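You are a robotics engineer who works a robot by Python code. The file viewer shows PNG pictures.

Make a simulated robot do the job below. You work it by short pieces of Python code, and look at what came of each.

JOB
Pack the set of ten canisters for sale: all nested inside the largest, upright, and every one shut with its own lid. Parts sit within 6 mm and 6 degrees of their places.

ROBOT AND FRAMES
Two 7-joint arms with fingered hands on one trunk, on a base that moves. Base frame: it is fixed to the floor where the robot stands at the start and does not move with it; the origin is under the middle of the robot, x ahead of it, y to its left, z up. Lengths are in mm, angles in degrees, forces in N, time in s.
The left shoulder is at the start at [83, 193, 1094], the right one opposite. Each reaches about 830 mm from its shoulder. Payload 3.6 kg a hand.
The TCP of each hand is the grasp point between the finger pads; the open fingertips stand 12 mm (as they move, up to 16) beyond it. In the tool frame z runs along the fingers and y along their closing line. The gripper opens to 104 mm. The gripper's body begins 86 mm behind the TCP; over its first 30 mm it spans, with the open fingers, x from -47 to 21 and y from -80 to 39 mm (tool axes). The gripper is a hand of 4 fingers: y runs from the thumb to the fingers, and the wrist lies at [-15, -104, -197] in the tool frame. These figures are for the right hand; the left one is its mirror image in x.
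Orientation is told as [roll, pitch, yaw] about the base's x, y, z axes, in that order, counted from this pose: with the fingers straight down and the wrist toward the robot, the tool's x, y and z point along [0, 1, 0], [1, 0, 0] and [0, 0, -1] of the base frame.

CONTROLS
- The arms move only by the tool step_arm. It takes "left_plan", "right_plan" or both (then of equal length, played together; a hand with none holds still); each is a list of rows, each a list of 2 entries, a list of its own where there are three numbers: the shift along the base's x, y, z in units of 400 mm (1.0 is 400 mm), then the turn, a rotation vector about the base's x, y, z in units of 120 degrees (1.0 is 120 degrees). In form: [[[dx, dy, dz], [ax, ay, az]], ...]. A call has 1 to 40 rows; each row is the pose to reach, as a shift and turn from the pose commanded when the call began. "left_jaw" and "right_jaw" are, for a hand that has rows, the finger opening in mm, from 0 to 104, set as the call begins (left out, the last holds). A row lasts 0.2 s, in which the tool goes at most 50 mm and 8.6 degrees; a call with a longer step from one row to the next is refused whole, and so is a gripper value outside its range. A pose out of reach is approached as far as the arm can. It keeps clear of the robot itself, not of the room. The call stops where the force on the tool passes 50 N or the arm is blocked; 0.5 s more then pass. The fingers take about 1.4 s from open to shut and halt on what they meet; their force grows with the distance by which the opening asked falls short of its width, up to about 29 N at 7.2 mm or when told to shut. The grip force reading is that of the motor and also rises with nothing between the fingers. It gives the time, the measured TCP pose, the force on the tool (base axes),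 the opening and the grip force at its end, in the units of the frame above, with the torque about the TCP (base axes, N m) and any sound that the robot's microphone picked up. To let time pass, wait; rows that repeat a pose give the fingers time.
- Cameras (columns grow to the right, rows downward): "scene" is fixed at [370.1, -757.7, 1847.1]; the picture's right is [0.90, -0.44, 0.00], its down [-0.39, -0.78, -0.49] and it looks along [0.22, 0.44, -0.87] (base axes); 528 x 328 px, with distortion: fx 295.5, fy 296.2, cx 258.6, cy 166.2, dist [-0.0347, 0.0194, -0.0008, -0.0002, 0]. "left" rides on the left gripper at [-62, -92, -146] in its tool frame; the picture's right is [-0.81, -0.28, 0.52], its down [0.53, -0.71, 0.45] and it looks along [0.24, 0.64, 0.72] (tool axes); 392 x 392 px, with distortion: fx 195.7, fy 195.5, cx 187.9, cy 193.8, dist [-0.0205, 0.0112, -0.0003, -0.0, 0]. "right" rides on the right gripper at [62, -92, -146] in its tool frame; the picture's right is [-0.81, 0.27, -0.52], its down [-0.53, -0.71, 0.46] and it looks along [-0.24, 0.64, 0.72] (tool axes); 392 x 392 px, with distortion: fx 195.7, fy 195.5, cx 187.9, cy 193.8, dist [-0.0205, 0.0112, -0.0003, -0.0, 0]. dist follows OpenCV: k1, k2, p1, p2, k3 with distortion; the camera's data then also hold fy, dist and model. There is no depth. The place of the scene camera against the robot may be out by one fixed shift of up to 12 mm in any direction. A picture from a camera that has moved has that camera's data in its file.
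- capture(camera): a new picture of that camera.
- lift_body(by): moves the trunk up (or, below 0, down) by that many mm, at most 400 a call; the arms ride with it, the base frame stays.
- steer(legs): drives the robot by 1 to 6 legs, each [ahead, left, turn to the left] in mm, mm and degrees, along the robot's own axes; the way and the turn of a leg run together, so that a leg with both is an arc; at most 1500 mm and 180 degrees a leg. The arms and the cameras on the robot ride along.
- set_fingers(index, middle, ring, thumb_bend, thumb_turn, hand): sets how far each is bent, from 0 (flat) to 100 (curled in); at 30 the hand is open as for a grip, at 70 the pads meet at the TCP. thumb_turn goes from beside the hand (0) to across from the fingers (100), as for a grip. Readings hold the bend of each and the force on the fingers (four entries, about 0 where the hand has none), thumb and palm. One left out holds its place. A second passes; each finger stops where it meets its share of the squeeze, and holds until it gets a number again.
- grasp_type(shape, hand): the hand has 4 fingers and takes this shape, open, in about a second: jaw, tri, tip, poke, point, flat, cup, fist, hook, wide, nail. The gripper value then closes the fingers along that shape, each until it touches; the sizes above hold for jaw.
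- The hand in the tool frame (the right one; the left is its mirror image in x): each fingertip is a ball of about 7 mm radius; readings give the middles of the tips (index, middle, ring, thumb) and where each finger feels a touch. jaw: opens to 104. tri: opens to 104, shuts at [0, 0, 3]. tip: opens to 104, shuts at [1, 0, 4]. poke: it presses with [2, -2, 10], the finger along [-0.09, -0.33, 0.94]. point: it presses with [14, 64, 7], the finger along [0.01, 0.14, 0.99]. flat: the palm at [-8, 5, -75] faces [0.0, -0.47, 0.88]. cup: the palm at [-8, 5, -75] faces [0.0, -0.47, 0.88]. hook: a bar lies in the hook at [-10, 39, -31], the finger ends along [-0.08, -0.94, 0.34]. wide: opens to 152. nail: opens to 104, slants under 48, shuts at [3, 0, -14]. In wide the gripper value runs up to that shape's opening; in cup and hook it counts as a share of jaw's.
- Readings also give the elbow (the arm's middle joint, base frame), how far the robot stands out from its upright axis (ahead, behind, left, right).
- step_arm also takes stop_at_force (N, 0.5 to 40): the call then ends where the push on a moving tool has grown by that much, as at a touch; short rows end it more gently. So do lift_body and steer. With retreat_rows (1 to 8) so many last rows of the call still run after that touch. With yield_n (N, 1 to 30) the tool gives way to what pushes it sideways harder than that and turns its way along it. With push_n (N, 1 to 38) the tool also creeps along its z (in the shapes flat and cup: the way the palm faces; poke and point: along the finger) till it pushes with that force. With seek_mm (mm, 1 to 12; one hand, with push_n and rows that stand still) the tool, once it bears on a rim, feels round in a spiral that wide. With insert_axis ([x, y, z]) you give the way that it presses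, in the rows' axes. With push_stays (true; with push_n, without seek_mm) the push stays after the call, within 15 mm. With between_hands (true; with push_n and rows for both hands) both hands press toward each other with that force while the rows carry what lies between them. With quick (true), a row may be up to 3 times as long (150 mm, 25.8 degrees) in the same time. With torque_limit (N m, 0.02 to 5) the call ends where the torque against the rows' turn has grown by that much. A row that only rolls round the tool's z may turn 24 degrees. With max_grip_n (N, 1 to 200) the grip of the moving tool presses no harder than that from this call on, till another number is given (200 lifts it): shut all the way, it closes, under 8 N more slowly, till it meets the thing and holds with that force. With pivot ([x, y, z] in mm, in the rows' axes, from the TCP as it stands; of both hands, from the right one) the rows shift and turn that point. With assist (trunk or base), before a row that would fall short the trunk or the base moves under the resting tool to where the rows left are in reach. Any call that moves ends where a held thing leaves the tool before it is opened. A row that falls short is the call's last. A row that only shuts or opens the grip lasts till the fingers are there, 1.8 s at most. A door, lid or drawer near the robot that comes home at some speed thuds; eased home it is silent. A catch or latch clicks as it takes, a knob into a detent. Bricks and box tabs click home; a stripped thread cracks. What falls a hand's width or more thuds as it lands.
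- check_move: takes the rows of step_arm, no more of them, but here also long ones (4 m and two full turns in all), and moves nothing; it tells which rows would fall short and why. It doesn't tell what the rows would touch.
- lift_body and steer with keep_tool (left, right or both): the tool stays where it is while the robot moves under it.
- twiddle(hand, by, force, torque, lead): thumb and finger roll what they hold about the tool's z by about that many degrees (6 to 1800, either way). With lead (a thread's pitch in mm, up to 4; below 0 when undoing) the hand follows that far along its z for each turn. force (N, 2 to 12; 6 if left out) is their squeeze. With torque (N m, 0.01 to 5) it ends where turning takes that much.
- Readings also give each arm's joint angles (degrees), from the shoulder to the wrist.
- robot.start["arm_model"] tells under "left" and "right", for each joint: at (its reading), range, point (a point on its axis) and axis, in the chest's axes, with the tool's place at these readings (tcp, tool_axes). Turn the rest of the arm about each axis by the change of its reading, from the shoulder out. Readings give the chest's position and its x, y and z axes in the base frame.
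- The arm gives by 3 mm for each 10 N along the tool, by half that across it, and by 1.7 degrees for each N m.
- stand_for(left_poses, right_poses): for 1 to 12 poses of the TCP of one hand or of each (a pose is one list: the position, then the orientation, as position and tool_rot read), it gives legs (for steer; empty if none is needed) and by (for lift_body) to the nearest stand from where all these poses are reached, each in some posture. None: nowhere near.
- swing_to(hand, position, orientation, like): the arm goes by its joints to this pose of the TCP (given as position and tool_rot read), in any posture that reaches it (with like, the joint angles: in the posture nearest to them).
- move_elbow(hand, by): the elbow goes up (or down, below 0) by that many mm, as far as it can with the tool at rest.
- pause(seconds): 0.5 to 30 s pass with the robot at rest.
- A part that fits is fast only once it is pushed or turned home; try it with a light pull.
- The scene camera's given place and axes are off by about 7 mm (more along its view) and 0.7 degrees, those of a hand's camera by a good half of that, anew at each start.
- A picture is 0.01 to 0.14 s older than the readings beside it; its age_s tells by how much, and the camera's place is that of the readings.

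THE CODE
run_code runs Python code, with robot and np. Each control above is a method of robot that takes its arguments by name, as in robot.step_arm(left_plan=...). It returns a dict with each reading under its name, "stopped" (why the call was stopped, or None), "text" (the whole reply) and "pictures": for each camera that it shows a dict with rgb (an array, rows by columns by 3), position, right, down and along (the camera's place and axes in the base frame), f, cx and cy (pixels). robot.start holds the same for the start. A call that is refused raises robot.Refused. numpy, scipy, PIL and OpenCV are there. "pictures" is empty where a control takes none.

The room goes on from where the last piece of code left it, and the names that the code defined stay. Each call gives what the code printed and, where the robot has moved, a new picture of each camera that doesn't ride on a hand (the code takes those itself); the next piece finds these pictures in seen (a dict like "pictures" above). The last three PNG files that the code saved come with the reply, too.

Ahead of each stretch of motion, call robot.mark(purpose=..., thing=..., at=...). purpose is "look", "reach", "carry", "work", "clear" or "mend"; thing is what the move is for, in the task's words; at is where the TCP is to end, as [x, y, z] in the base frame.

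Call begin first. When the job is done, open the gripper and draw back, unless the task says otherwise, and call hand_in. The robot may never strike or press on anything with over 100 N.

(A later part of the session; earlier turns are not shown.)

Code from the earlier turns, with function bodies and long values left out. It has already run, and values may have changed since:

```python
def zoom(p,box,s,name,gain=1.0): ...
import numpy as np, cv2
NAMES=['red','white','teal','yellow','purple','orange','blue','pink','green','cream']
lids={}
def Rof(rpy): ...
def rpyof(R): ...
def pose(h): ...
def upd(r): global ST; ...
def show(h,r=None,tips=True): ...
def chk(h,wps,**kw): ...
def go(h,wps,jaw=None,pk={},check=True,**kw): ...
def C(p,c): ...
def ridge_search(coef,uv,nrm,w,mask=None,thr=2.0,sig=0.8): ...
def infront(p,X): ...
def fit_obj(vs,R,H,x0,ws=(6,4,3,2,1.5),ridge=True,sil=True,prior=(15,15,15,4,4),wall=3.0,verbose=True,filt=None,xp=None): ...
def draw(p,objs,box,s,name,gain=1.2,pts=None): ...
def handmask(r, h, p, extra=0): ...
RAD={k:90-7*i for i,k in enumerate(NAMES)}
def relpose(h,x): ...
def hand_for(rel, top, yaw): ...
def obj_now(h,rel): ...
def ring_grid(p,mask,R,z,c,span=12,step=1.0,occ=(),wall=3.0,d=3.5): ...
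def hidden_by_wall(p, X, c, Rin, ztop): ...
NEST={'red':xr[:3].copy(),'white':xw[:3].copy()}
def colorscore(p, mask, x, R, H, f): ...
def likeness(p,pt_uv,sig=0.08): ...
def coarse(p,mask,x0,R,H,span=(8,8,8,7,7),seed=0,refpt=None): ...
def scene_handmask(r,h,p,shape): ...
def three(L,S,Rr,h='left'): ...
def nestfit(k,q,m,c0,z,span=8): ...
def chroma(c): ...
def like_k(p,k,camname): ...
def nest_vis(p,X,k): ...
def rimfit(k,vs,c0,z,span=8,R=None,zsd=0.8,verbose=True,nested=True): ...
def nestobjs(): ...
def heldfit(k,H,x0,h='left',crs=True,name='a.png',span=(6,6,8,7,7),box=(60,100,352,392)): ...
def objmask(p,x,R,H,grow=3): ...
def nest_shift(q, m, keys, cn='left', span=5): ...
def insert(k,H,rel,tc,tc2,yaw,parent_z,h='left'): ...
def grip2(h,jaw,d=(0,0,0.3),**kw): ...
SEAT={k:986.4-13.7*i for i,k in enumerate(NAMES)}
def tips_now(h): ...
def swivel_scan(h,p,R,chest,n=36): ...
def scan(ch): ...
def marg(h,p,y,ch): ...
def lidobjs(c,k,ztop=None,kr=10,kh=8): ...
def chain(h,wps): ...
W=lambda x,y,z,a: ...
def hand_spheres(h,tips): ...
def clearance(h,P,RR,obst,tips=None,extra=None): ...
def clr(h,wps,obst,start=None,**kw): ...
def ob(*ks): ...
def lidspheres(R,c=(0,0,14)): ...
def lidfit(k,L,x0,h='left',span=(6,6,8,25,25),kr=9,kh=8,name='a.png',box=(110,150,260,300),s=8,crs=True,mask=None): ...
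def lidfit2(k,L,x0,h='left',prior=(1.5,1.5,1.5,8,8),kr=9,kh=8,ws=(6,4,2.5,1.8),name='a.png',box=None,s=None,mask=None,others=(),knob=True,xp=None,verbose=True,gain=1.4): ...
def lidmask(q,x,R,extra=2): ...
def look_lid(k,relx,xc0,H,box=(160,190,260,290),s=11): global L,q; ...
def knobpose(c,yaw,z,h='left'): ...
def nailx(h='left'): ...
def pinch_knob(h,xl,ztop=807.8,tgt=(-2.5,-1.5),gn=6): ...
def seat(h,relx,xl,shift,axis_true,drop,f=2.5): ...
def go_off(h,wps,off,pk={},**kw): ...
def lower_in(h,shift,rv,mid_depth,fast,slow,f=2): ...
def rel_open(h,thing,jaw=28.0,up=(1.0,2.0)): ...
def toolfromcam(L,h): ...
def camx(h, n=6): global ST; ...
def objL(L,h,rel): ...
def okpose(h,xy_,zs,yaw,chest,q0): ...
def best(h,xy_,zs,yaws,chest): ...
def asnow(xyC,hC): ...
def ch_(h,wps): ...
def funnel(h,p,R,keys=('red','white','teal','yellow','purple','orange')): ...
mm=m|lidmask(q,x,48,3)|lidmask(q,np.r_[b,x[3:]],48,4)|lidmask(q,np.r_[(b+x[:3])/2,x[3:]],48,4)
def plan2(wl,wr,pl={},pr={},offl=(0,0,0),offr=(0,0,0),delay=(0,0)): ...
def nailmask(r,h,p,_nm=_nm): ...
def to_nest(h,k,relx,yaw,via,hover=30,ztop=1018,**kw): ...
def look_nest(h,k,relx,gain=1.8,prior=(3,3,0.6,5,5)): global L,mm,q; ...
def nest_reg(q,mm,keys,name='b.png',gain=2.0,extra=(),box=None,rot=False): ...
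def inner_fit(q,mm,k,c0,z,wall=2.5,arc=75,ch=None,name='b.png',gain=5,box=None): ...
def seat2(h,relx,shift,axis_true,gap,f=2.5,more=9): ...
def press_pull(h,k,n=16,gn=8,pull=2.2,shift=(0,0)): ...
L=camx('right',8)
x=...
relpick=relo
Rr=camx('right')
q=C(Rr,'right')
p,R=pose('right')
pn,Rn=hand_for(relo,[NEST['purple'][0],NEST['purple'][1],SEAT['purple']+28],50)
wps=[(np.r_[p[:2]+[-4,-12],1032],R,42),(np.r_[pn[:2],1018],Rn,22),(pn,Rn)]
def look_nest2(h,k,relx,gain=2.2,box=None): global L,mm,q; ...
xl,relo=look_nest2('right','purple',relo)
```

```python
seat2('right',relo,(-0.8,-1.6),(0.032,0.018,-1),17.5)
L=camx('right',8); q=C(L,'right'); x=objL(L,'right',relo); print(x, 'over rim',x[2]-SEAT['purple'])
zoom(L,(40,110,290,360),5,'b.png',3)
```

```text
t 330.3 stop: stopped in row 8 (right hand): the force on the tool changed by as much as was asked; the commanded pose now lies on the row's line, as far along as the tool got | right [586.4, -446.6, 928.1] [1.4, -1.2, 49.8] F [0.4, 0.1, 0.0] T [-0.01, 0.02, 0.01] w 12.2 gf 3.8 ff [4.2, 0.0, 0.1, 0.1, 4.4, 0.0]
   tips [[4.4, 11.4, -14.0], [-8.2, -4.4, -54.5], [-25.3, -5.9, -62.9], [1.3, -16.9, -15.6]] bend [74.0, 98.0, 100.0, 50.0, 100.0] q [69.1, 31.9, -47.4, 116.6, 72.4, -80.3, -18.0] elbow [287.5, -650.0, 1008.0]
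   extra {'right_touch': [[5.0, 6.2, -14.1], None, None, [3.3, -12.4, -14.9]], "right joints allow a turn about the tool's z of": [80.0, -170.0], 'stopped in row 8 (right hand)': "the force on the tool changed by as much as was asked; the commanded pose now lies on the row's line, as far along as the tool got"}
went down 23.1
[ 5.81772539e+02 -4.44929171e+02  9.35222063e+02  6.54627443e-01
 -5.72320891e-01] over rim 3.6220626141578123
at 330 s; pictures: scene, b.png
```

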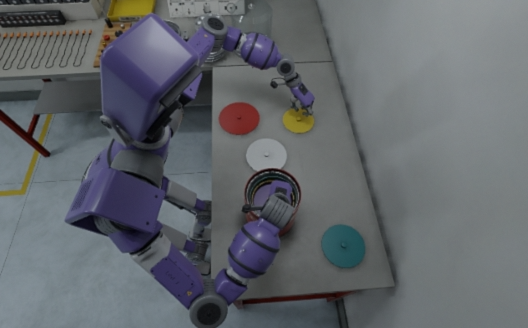

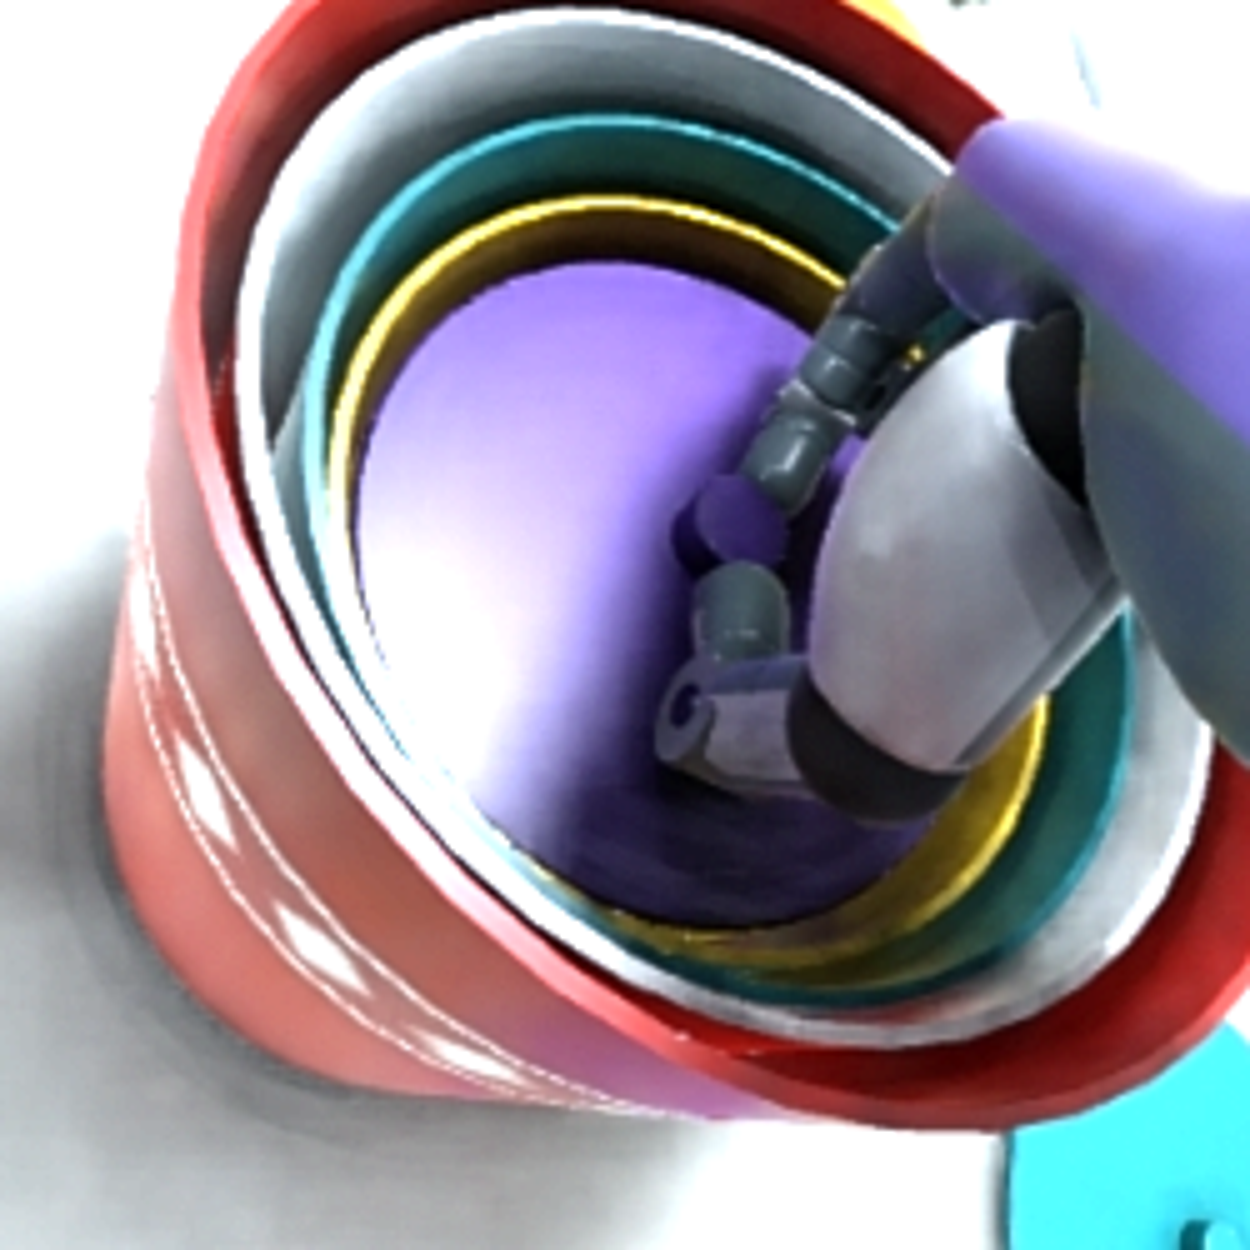

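```python
p,R=pose('right'); h='right'
robot.mark(purpose='work',thing='press the purple lid home, try it with a light pull and centre the canister',at=(p+[0.5,3,0]).round().tolist())
r=upd(robot.step_arm(right_plan=[[[0,0,0],[0,0,0]]]*5,right_jaw=0.0,push_n=16,insert_axis=[0,0,-1],max_grip_n=11)); show(h)
if 'snap' in str(r.get('heard')):
    up=0.62*r['right_force'][2]+4.6
    rows=[[list(np.array(d)/400),[0,0,0]] for d in ([0,0,up*0.45],[0,0,up*0.8],[0,0,up],[0.6,3.4,up])]
    r=upd(robot.step_arm(right_plan=rows)); show(h)
    L=camx('right',8); q=C(L,'right'); m=nailmask(L['state'],'right',q)
    xp_=rimfit('purple',[(q,m,'right')],NEST['purple'][:2]+[0,2],SEAT['purple']+3.6,span=4,zsd=1.5)
    d=nest_reg(q,m,['white','teal','yellow'],gain=2.5,name='c.png',extra=[(np.r_[xp_,0,0],62,0.01)],box=(20,70,290,350))
```

```text
t 331.4 stop: None | right [587.9, -447.7, 926.0] [1.2, -1.4, 49.8] F [-1.8, -4.2, 16.5] T [-0.03, 0.05, 0.0] w 12.6 gf 11.1 ff [16.3, 0.0, 0.0, 0.0, 23.8, 0.1]
   tips [[3.6, 11.8, -14.0], [-7.7, -3.2, -57.7], [-24.4, -4.0, -65.2], [2.6, -15.2, -15.8]] bend [74.0, 100.0, 100.0, 50.0, 100.0] q [68.7, 32.0, -47.4, 116.3, 72.1, -79.8, -18.5] elbow [285.0, -654.9, 1011.4]
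   extra {'left_mean force': [0.09, 0.33, -0.01], 'right_mean force': [-1.88, -2.56, 12.12], 'right_touch': [[5.3, 8.7, -8.9], None, None, [3.9, -13.4, -9.3]], "right joints allow a turn about the tool's z of": [80.0, -170.0], 'heard': 'snap'}
t 332.6 stop: None | right [587.6, -442.3, 933.8] [1.5, -1.3, 49.7] F [0.2, 0.3, -6.6] T [0.04, -0.06, -0.03] w 10.2 gf 11.0 ff [9.1, 0.0, 0.0, 0.1, 9.3, 0.1]
   tips [[3.8, 10.6, -13.3], [-7.4, -2.4, -58.3], [-25.3, -3.3, -66.0], [2.7, -16.6, -13.6]] bend [74.0, 100.0, 100.0, 50.0, 100.0] q [69.5, 31.4, -47.5, 117.1, 72.3, -80.8, -17.0] elbow [291.8, -648.8, 1010.8]
   extra {'right_touch': [[5.0, 6.6, -10.6], None, None, [3.9, -9.9, -13.1]], "right joints allow a turn about the tool's z of": [80.0, -170.0]}
purple [ 582.9 -440.2  938.5] grid [ 583.7 -438.9] 34.8 n 55 med 0.15
nest seen at [-1.07  0.53  2.92] med 0.13 {'white': (58, 0.14), 'teal': (39, -0.08), 'yellow': (58, -0.2)}
at 333 s; pictures: scene, c.png
```

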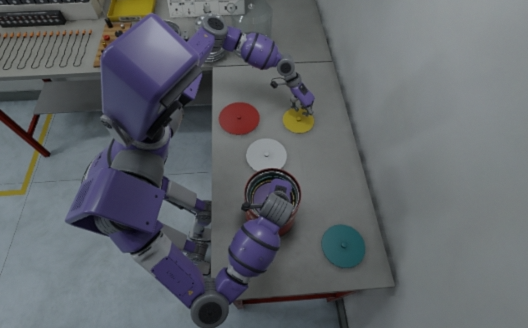

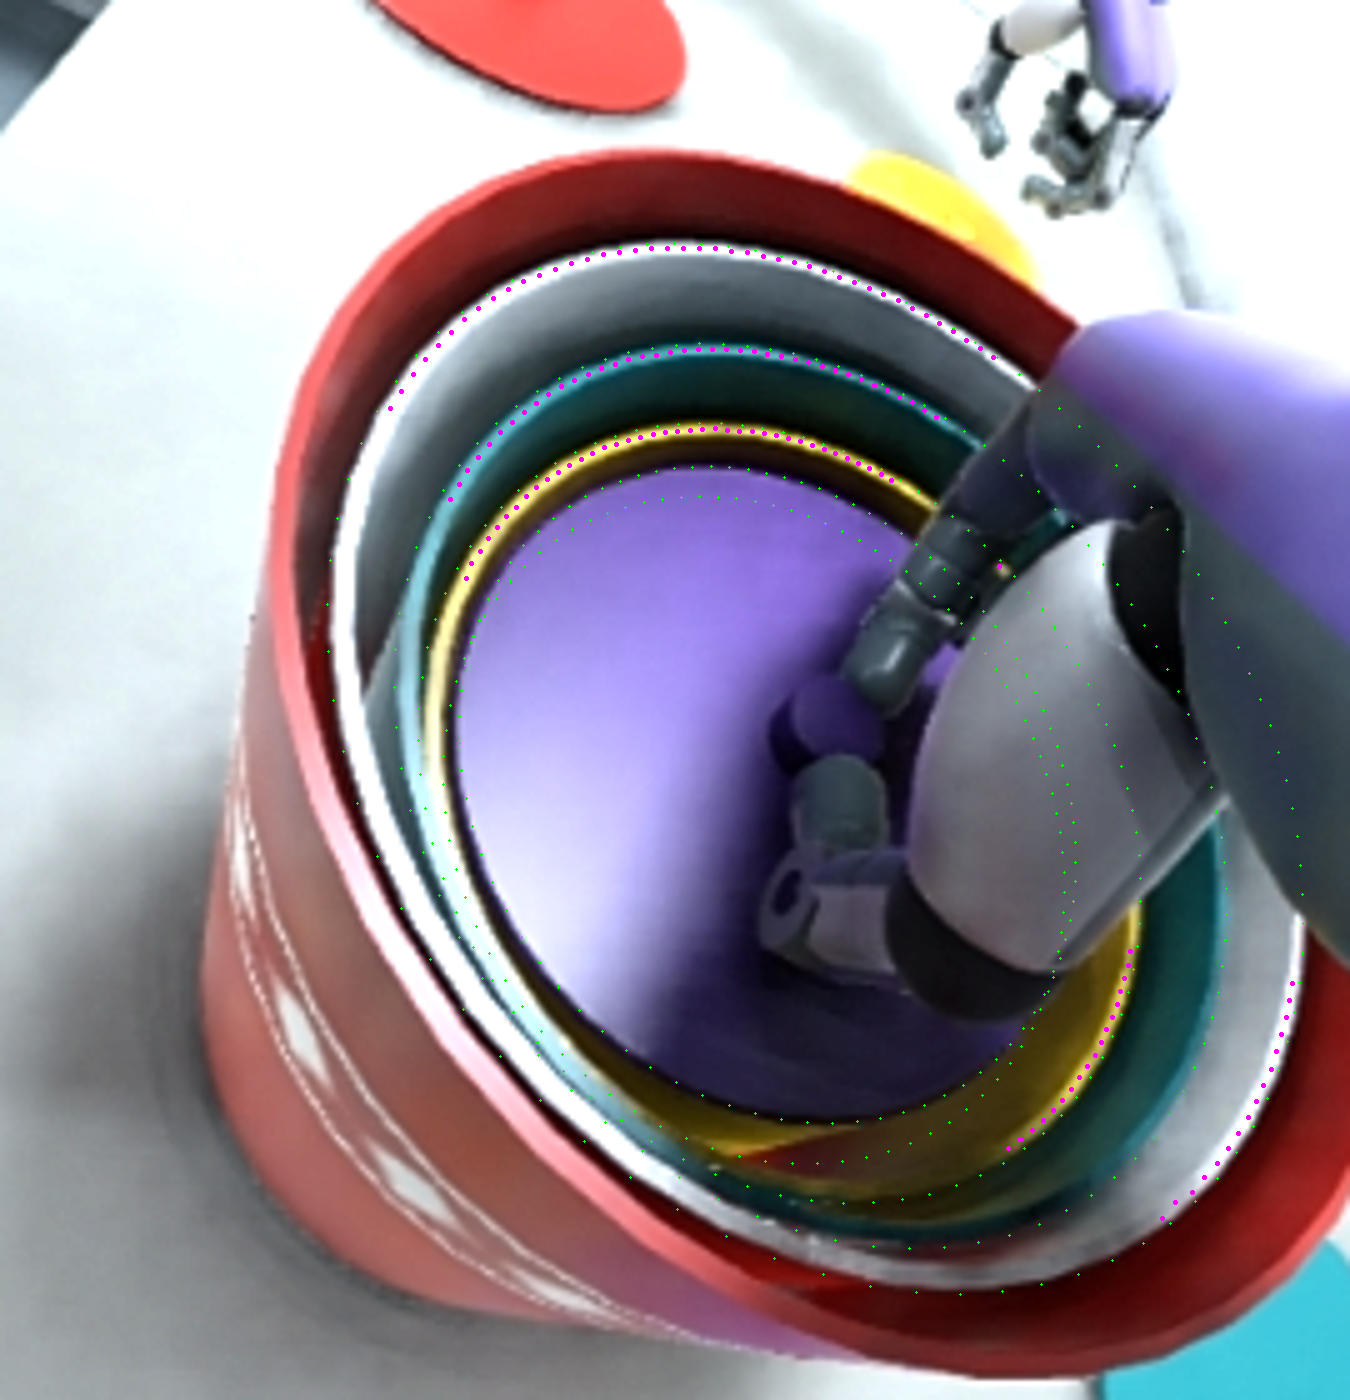

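```python
r=upd(robot.step_arm(right_plan=[[[0,0,-3/400],[0,0,0]],[[0,0,-5.5/400],[0,0,0]]])); show('right',tips=False)
rel_open('right','purple lid',jaw=22.0,up=(0.0,1.5))
L=camx('right',8); q=C(L,'right'); m=nailmask(L['state'],'right',q)
xp_=rimfit('purple',[(q,m,'right')],NEST['purple'][:2]+[0,3],SEAT['purple']+3.6,span=4,zsd=1.0)
d=nest_reg(q,m,['white','teal','yellow'],gain=2.5,name='c.png',extra=[(np.r_[xp_,0,0],62,0.01)],box=(20,70,290,350))
LL=camx('left'); ql=C(LL,'left')
xy_,rr=lidfit2('yellow',LL,np.r_[lids['yellow'][:2],807.8,0,0],name='a.png',prior=(6,6,0.5,0.01,0.01),kr=9.3,kh=9.3,gain=1.2,ws=(8,6,4,2.5,1.8))
p,R=pose('right'); pt,Rt=knobpose(lids['teal'],10,850,'right')
wr=[(np.r_[p[:2],1022],R,25),(np.r_[pt[:2]+[-22,14],1005],[0,0,14],70),(pt,Rt)]
clr('right',wr[1:],ob('red'),start=(np.r_[p[:2],1012],R),extra=nailx('right')); print(chk('right',wr+[(pt-[0,0,52],Rt)]))
```

```text
t 333.2 stop: None | right [588.0, -443.9, 928.7] [1.6, -1.3, 49.8] F [-0.8, 0.0, -3.5] T [0.05, -0.02, 0.01] w 10.2 gf 11.4 ff [9.5, 0.0, 0.0, 0.1, 10.3, 0.1]
   extra {'right_touch': [[5.1, 6.9, -11.1], None, None, [5.0, -10.2, -12.2]], "right joints allow a turn about the tool's z of": [80.0, -170.0]}
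t 334.7 stop: None | right [587.5, -444.0, 930.0] [1.6, -1.3, 49.8] F [-0.5, 0.1, 0.1] T [0.01, -0.01, -0.02] w 22.3 gf 0.1 ff [0.0, 0.1, 0.0, 0.0, 0.1, 0.0]
   tips [[2.2, 17.1, -13.9], [-7.7, -3.9, -47.8], [-25.1, -7.3, -56.0], [2.3, -18.3, -15.2]] bend [72.0, 93.0, 95.0, 50.0, 100.0] q [69.2, 31.5, -47.6, 116.8, 72.1, -80.4, -17.5] elbow [291.8, -651.6, 1008.8]
   extra {"right joints allow a turn about the tool's z of": [80.0, -170.0]}
purple [ 582.5 -442.3  934.6] grid [ 583.7 -441.4] 53.3 n 55 med 0.17
nest seen at [-0.83 -0.91  2.02] med 0.11 {'white': (58, 0.11), 'teal': (41, -0.09), 'yellow': (59, -0.28)}
yellow lid [ 885.3 -107.7  807.3    0.     0. ] n 123 med 0.16 sd [0.12 0.12 0.27 0.01 0.01] rel [-2.4  0.3 41.7] [-0.005 -0.002 -1.   ]
clearance {'red': (30.5, 8, [2.0, 17.0, -14.0])}
every row is in reach
at 335 s; pictures: scene, c.png, a.png
```

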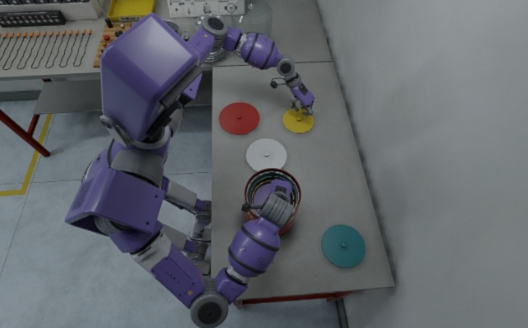

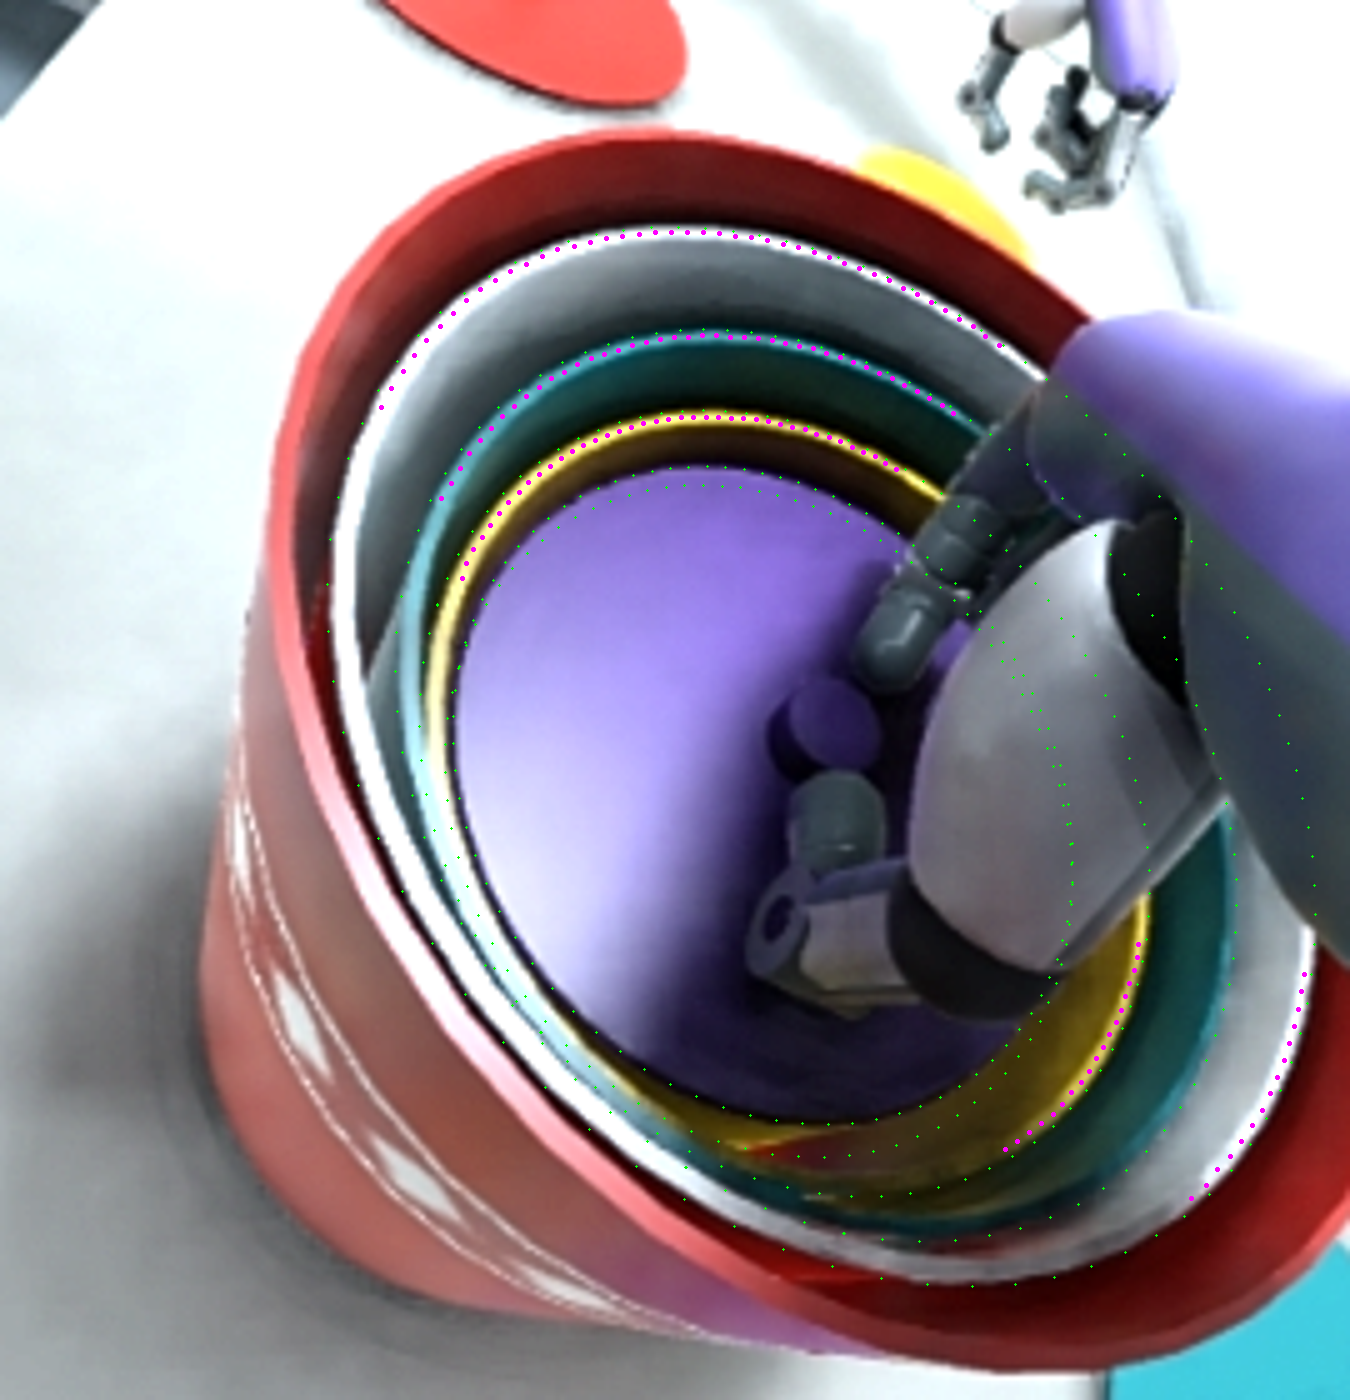

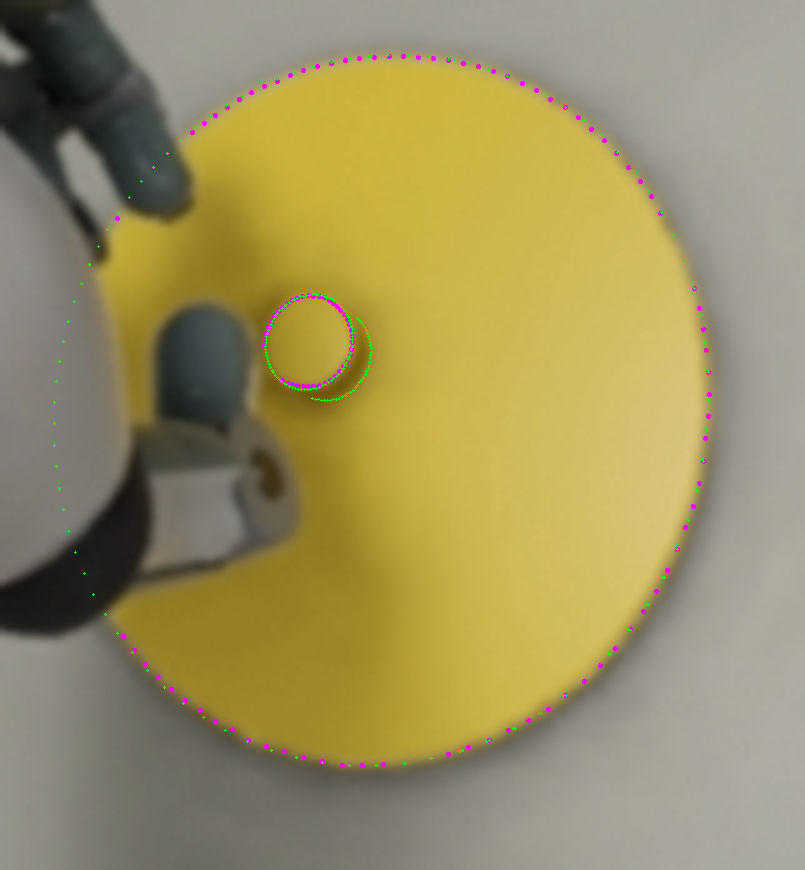

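```python
NEST['purple'][:2]=(582.5,-442.0)
def knob_target(h,rr,tgt=(-2.8,-1.0),above=6):
    p,R=pose(h); sx=1 if h=='left' else -1; Rl=Rof([0,0,rpyof(R)[2]])
    t=p+R@rr[0]-Rl@np.array([tgt[0]*sx,tgt[1],0]); t[2]=p[2]+(R@rr[0])[2]-7+above
    return t,Rl
def touch_pinch(h,gn=7):
    r=upd(robot.step_arm(**{h+'_plan':[[[0,0,-z/400],[0,0,0]] for z in (3,6,9,12)]},stop_at_force=2)); show(h,tips=False)
    r=upd(robot.step_arm(**{h+'_plan':[[[0,0,0],[0,0,0]]]*3,h+'_jaw':0.0},max_grip_n=gn,push_n=3)); show(h)
t,Rl=knob_target('left',rr)
wl=[(t+[0,0,10],Rl,4),(t,Rl)]
a,b=plan2(wl,wr,dict(vmax=12,ramp=(0.5,),endramp=(0.4,0.7)),dict(vmax=42,ramp=(0.25,0.5,0.75),endramp=(0.25,0.5,0.8)),delay=(7,0))
robot.mark(purpose='reach',thing='yellow lid (left hand), teal lid (right hand)',at=[round(t[0]),round(t[1]),801])
r=upd(robot.step_arm(left_plan=a,right_plan=b,left_jaw=26.0,right_jaw=26.0)); show('left'); show('right')
touch_pinch('left',7)
LL=camx('left'); ql=C(LL,'left')
xl,rely=lidfit2('yellow',LL,np.r_[xy_[:3],0,0],name='a.png',prior=(3,3,1,3,3),kr=9.3,kh=9.3,gain=1.2); relpick=rely
p,R=pose('left'); rely=(relpick[0],np.array([-0.01,0.02,-1])/np.linalg.norm([0.01,0.02,1]))
wps,pn=to_nest('left','yellow',rely,-80,[(np.r_[p[:2]+[-40,-45],960],R,70),(np.r_[700,-310,1022],[0,0,-72],60)],hover=28)
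```

```text
rows [12, 15]
t 338.3 stop: None | left [889.1, -106.8, 807.6] [-0.3, 0.1, -60.1] F [-0.6, 0.9, -0.4] T [0.02, 0.02, 0.0] w 25.3 gf 0.2 ff [0.1, 0.0, 0.1, 0.0, 0.0, 0.0]
   tips [[-2.1, 20.4, -12.8], [7.7, -3.6, -47.7], [24.8, -6.8, -55.3], [-2.1, -20.6, -15.3]] bend [71.0, 93.0, 95.0, 50.0, 100.0] q [66.6, 78.1, -67.3, 82.2, 110.9, -31.9, -42.4] elbow [630.0, 123.3, 1135.8]
   extra {"left joints allow a turn about the tool's z of": [70.0, 0.0], "right joints allow a turn about the tool's z of": [110.0, -20.0]}
t 338.3 stop: None | right [761.7, -654.7, 849.8] [0.1, 0.0, 10.0] F [0.2, 0.2, 1.5] T [-0.03, 0.01, -0.02] w 25.9 gf 0.1 ff [0.0, 0.0, 0.0, 0.0, 0.0, 0.0]
   tips [[2.1, 20.5, -13.8], [-7.7, -3.9, -47.8], [-25.1, -7.3, -56.0], [2.0, -20.7, -14.8]] bend [71.0, 93.0, 95.0, 50.0, 100.0] q [81.3, 16.7, -44.6, 55.7, 57.9, -60.3, -22.9] elbow [381.0, -618.5, 1042.2]
   extra {"left joints allow a turn about the tool's z of": [70.0, 0.0], "right joints allow a turn about the tool's z of": [110.0, -20.0]}
t 339.6 stop: stopped in row 4 (left hand): the force on the tool changed by as much as was asked; the commanded pose now lies on the row's line, as far along as the tool got | left [890.0, -106.8, 800.8] [-0.3, 0.0, -60.1] F [-0.6, 0.1, 1.2] T [-0.05, 0.01, -0.03] w 25.4 gf 0.0 ff [0.8, 0.0, 0.0, 0.0, 0.1, 0.0]
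   extra {'left_touch': [[-5.7, 16.0, -5.5], None, None, None], "left joints allow a turn about the tool's z of": [70.0, 0.0], 'stopped in row 4 (left hand)': "the force on the tool changed by as much as was asked; the commanded pose now lies on the row's line, as far along as the tool got"}
t 341.5 stop: None | left [888.5, -106.4, 801.0] [-0.3, -0.1, -60.1] F [-0.1, 1.2, 3.7] T [-0.04, -0.01, -0.02] w 13.1 gf 6.8 ff [9.4, 0.1, 0.1, 0.0, 8.9, 0.1]
   tips [[-2.6, 12.8, -14.3], [7.8, -3.6, -56.6], [25.0, -6.2, -63.5], [-2.4, -14.1, -15.3]] bend [74.0, 100.0, 100.0, 50.0, 100.0] q [65.6, 77.4, -67.0, 81.4, 111.8, -31.3, -43.9] elbow [630.2, 119.3, 1132.8]
   extra {'left_mean force': [-0.44, 1.2, 3.04], 'left_touch': [[-5.4, 9.6, -11.9], None, None, [-4.1, -9.7, -15.5]], 'right_mean force': [0.34, 0.0, -0.2], "left joints allow a turn about the tool's z of": [70.0, 0.0]}
yellow lid [ 8.845e+02 -1.089e+02  8.072e+02 -1.000e-01  4.000e-01] n 104 med 0.15 sd [0.11 0.11 0.24 0.28 0.45] rel [-4.6  0.1 -6.4] [ 0.002  0.003 -1.   ]
clearance {'red': (29.1, 58, [25.0, -61.0, -4.0])}
every row is in reach
[(52, 1019), (44, 1019), (36, 1019), (28, 1019), (20, 1018), (12, 1017), (5, 1013), (1, 1006), (0, 998), (0, 990), (0, 982), (0, 974), (0, 969), (0, 967)]
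{'red': (21.1, [-8.0, 52.0, -38.0]), 'white': (16.1, [-8.0, 52.0, -38.0]), 'teal': (20.3, [-6.0, 46.0, -27.0])}
at 342 s; pictures: scene, a.png
```

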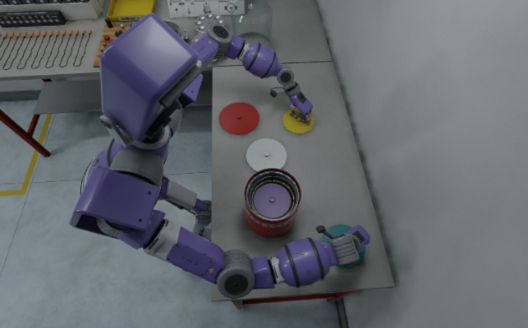

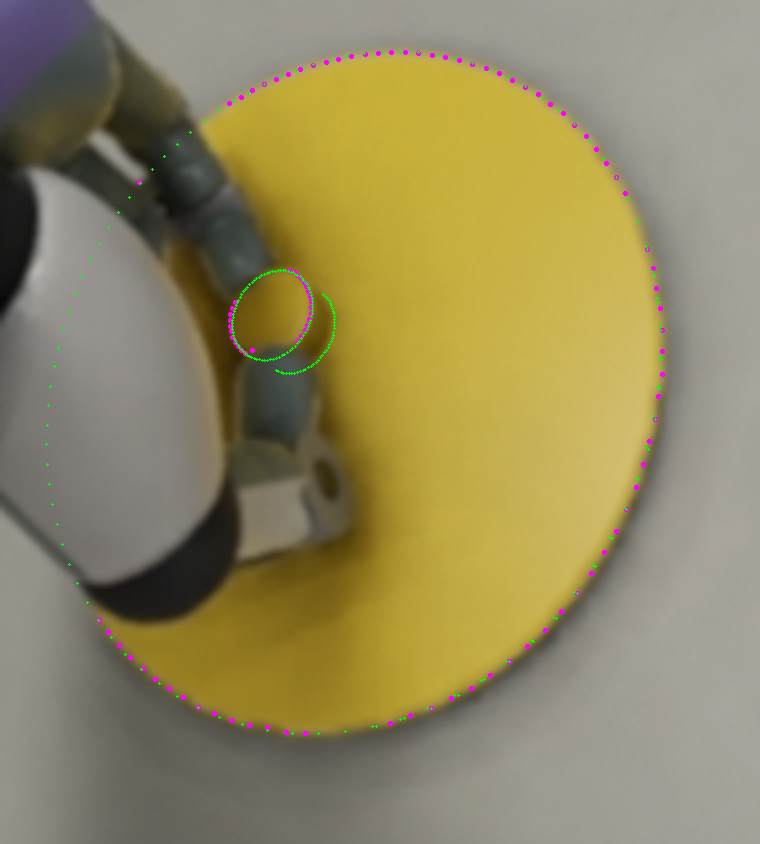

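```python
robot.mark(purpose='carry',thing='yellow lid onto the yellow canister in the nest',at=(pn-[0,0,25]).round().tolist())
r=go('left',wps,pk=dict(vmax=38,ramp=(0.2,0.25,0.45,0.7),endramp=(0.2,0.35,0.5,0.7)))
xl,rely=look_nest2('left','yellow',rely,gain=1.8)
```

```text
t 346.1 stop: None | left [590.1, -443.9, 966.5] [0.2, -1.2, -79.9] F [0.2, -1.4, -0.7] T [0.0, -0.01, 0.0] w 13.8 gf 3.3 ff [2.5, 0.0, 0.0, 0.1, 2.4, 0.1]
   tips [[-3.0, 11.6, -14.7], [8.5, -2.8, -54.5], [25.0, -6.4, -61.8], [-2.6, -16.9, -15.1]] bend [74.0, 97.0, 100.0, 50.0, 100.0] q [89.1, 38.3, -69.3, 131.1, 52.0, -76.2, 39.8] elbow [701.6, -78.4, 1088.4]
   extra {'left_touch': [[-5.1, 6.8, -14.0], None, None, [-5.1, -10.4, -15.2]], "left joints allow a turn about the tool's z of": [210.0, -120.0]}
yellow lid [ 5.838e+02 -4.446e+02  9.726e+02 -1.000e-01 -2.800e+00] n 109 med 0.21 sd [0.13 0.13 0.24 0.3  0.48] rel [-5.9 -0.5 -6.1] [-0.043  0.011 -0.999]
nest seen at [-1.34  0.55  1.31] med 0.1 {'white': (70, 0.07), 'teal': (17, -0.12)}
offset by outer rims [ 2.3 -0.8 26. ]
yellow inner edge centre [ 580.1 -445.1] z 946.0999999999999 n 44 med 0.3
offset by inner edge [3.7 0.5] by NEST [ 1.  -0.2 27.3]
at 346 s; pictures: scene, a.png, b.png, c.png
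```

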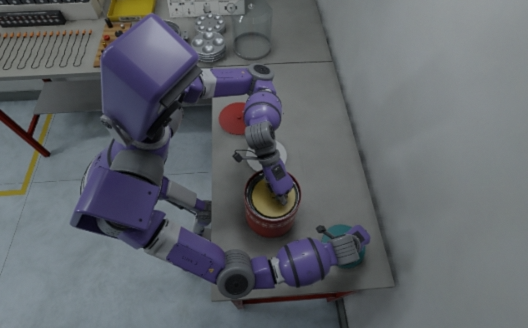

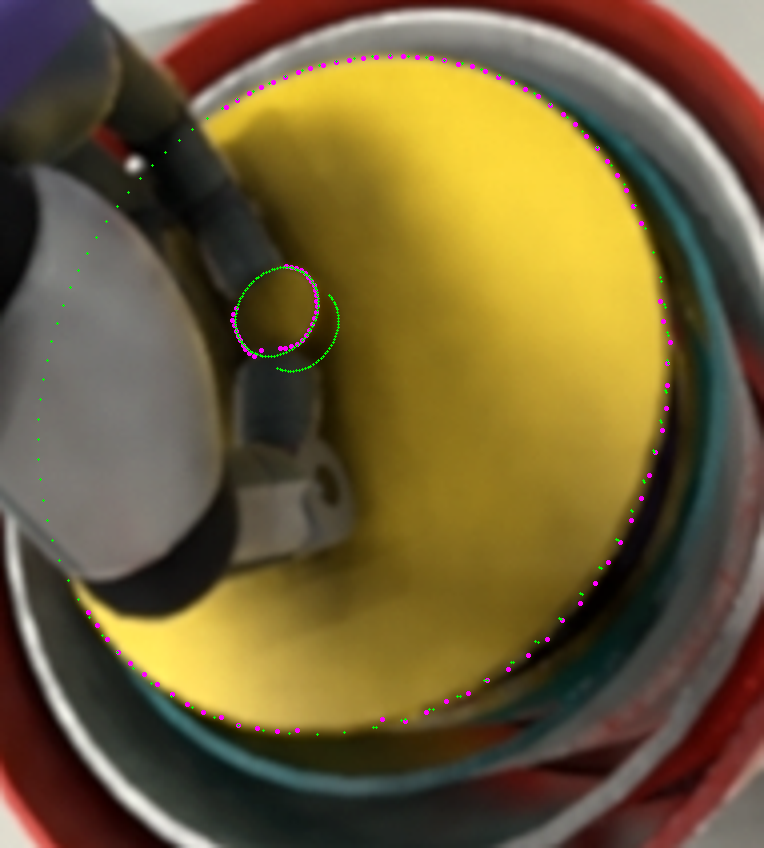

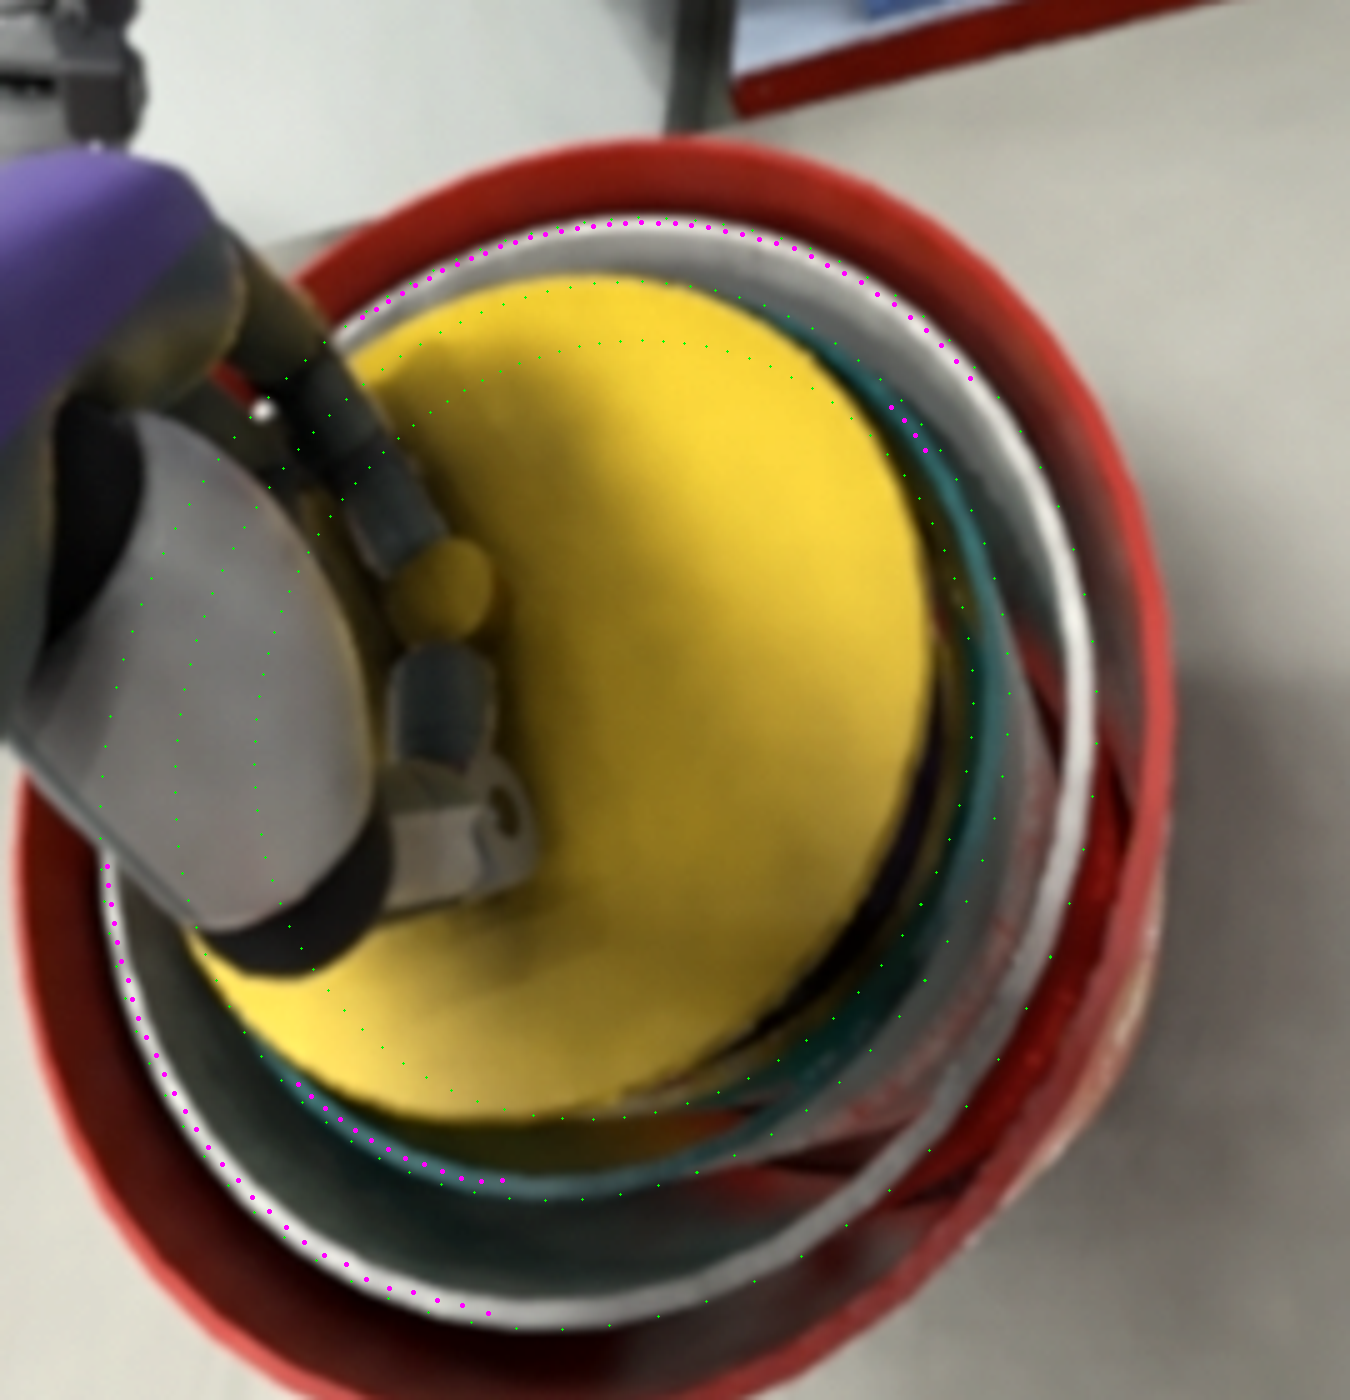

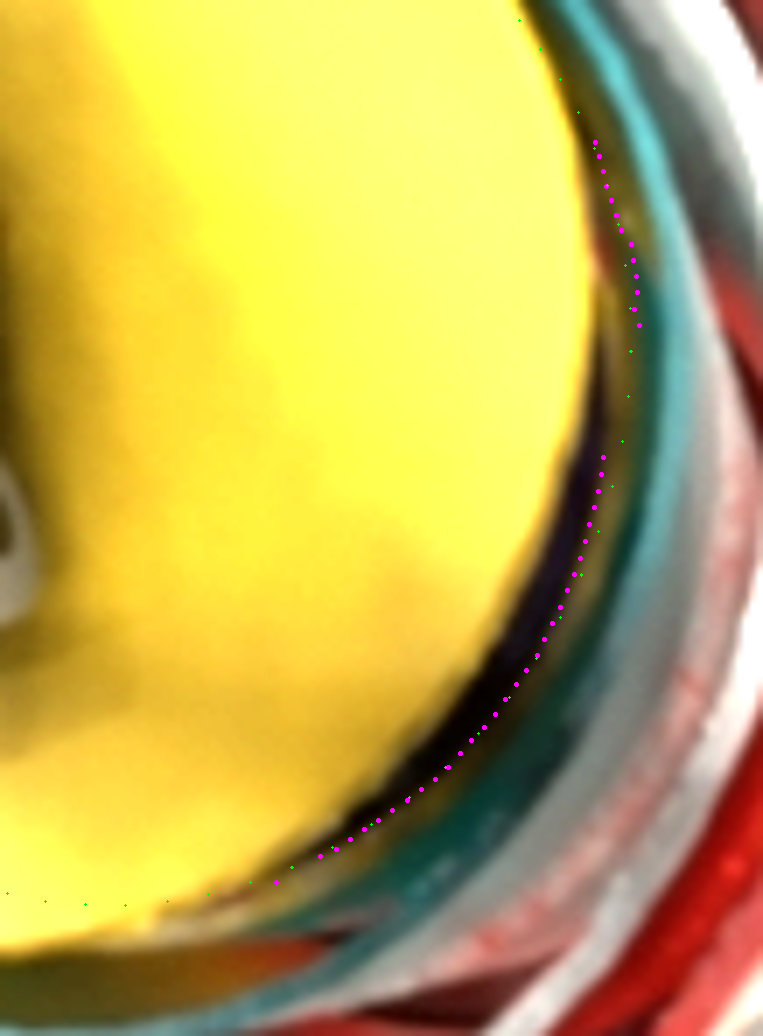

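```python
seat2('left',rely,(-1.6,0.1),(-0.045,0.008,-1),18.5)
L=camx('left',8); q=C(L,'left'); x=objL(L,'left',rely); print(x, 'over rim',x[2]-SEAT['yellow'])
xl2,_=lidfit2('yellow',L,x,name=None,prior=(2,2,0.6,5,5),kr=9.3,kh=9.3,ws=(3,2.5,1.8))
zoom(L,(90,110,370,390),4,'b.png',2)
```

```text
t 348.4 stop: stopped in row 9 (left hand): the force on the tool changed by as much as was asked; the commanded pose now lies on the row's line, as far along as the tool got | left [585.9, -444.3, 943.3] [-2.8, -0.4, -79.9] F [1.0, 0.7, 2.0] T [-0.02, 0.01, -0.01] w 12.1 gf 4.3 ff [4.6, 0.0, 0.0, 0.1, 6.3, 0.0]
   tips [[-4.1, 11.9, -14.0], [8.5, -3.5, -55.5], [24.7, -6.6, -63.1], [-2.0, -15.3, -14.5]] bend [74.0, 98.0, 100.0, 50.0, 100.0] q [85.8, 38.9, -69.9, 129.4, 51.5, -72.9, 38.7] elbow [695.3, -73.6, 1073.1]
   extra {'left_touch': [[-5.4, 7.2, -12.9], None, None, [-3.8, -10.8, -12.8]], "left joints allow a turn about the tool's z of": [210.0, -120.0], 'stopped in row 9 (left hand)': "the force on the tool changed by as much as was asked; the commanded pose now lies on the row's line, as far along as the tool got"}
went down 23.2
[ 5.80252460e+02 -4.43951837e+02  9.49544943e+02  1.53986691e-01
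  3.40390114e-01] over rim 4.24494298723198
yellow lid [ 5.804e+02 -4.449e+02  9.503e+02 -3.000e-01  1.700e+00] n 97 med 0.32 sd [0.14 0.21 0.29 0.34 0.52] rel [-5.9  0.5 -6.9] [-0.019  0.007 -1.   ]
at 348 s; pictures: scene, b.png
```

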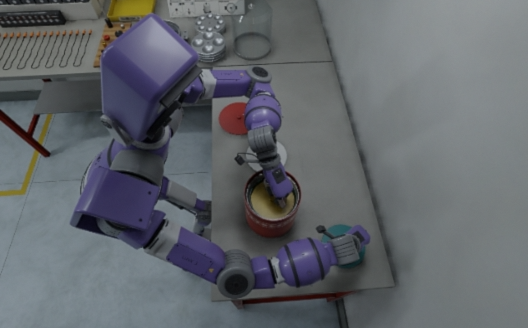

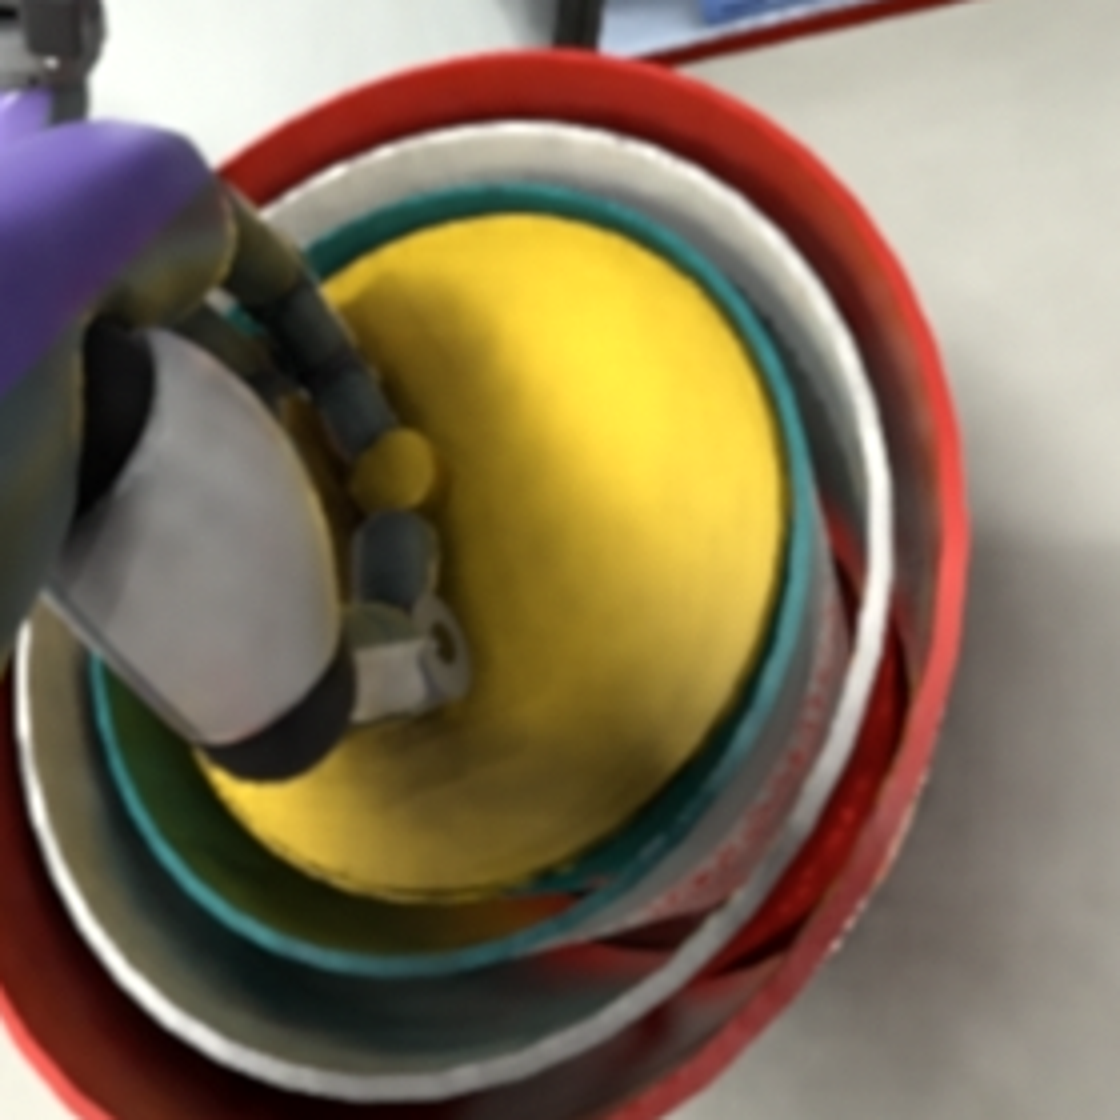

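```python
ok=press_pull('left','yellow',n=16,gn=8,pull=1.8)
L=camx('left',8); q=C(L,'left'); zoom(L,(90,110,370,390),4,'b.png',2)
```

```text
t 349.6 stop: None | left [585.2, -444.1, 942.7] [-2.9, -1.0, -79.9] F [-0.7, 3.8, 17.2] T [0.0, 0.06, 0.03] w 13.2 gf 7.7 ff [15.3, 0.0, 0.0, 0.0, 20.3, 0.0]
   tips [[-2.6, 12.5, -13.0], [7.9, -1.8, -59.1], [25.5, -3.7, -65.2], [-2.0, -14.5, -15.3]] bend [74.0, 100.0, 100.0, 50.0, 100.0] q [85.3, 39.1, -69.9, 129.4, 50.8, -72.3, 38.6] elbow [693.8, -69.1, 1073.5]
   extra {'left_mean force': [1.22, 2.13, 11.98], 'left_touch': [[-6.0, 11.1, -10.2], None, None, [-3.1, -11.3, -10.6]], 'right_mean force': [0.12, 0.08, -0.18], "left joints allow a turn about the tool's z of": [210.0, -120.0]}
NO SNAP
at 350 s; pictures: scene, b.png
```

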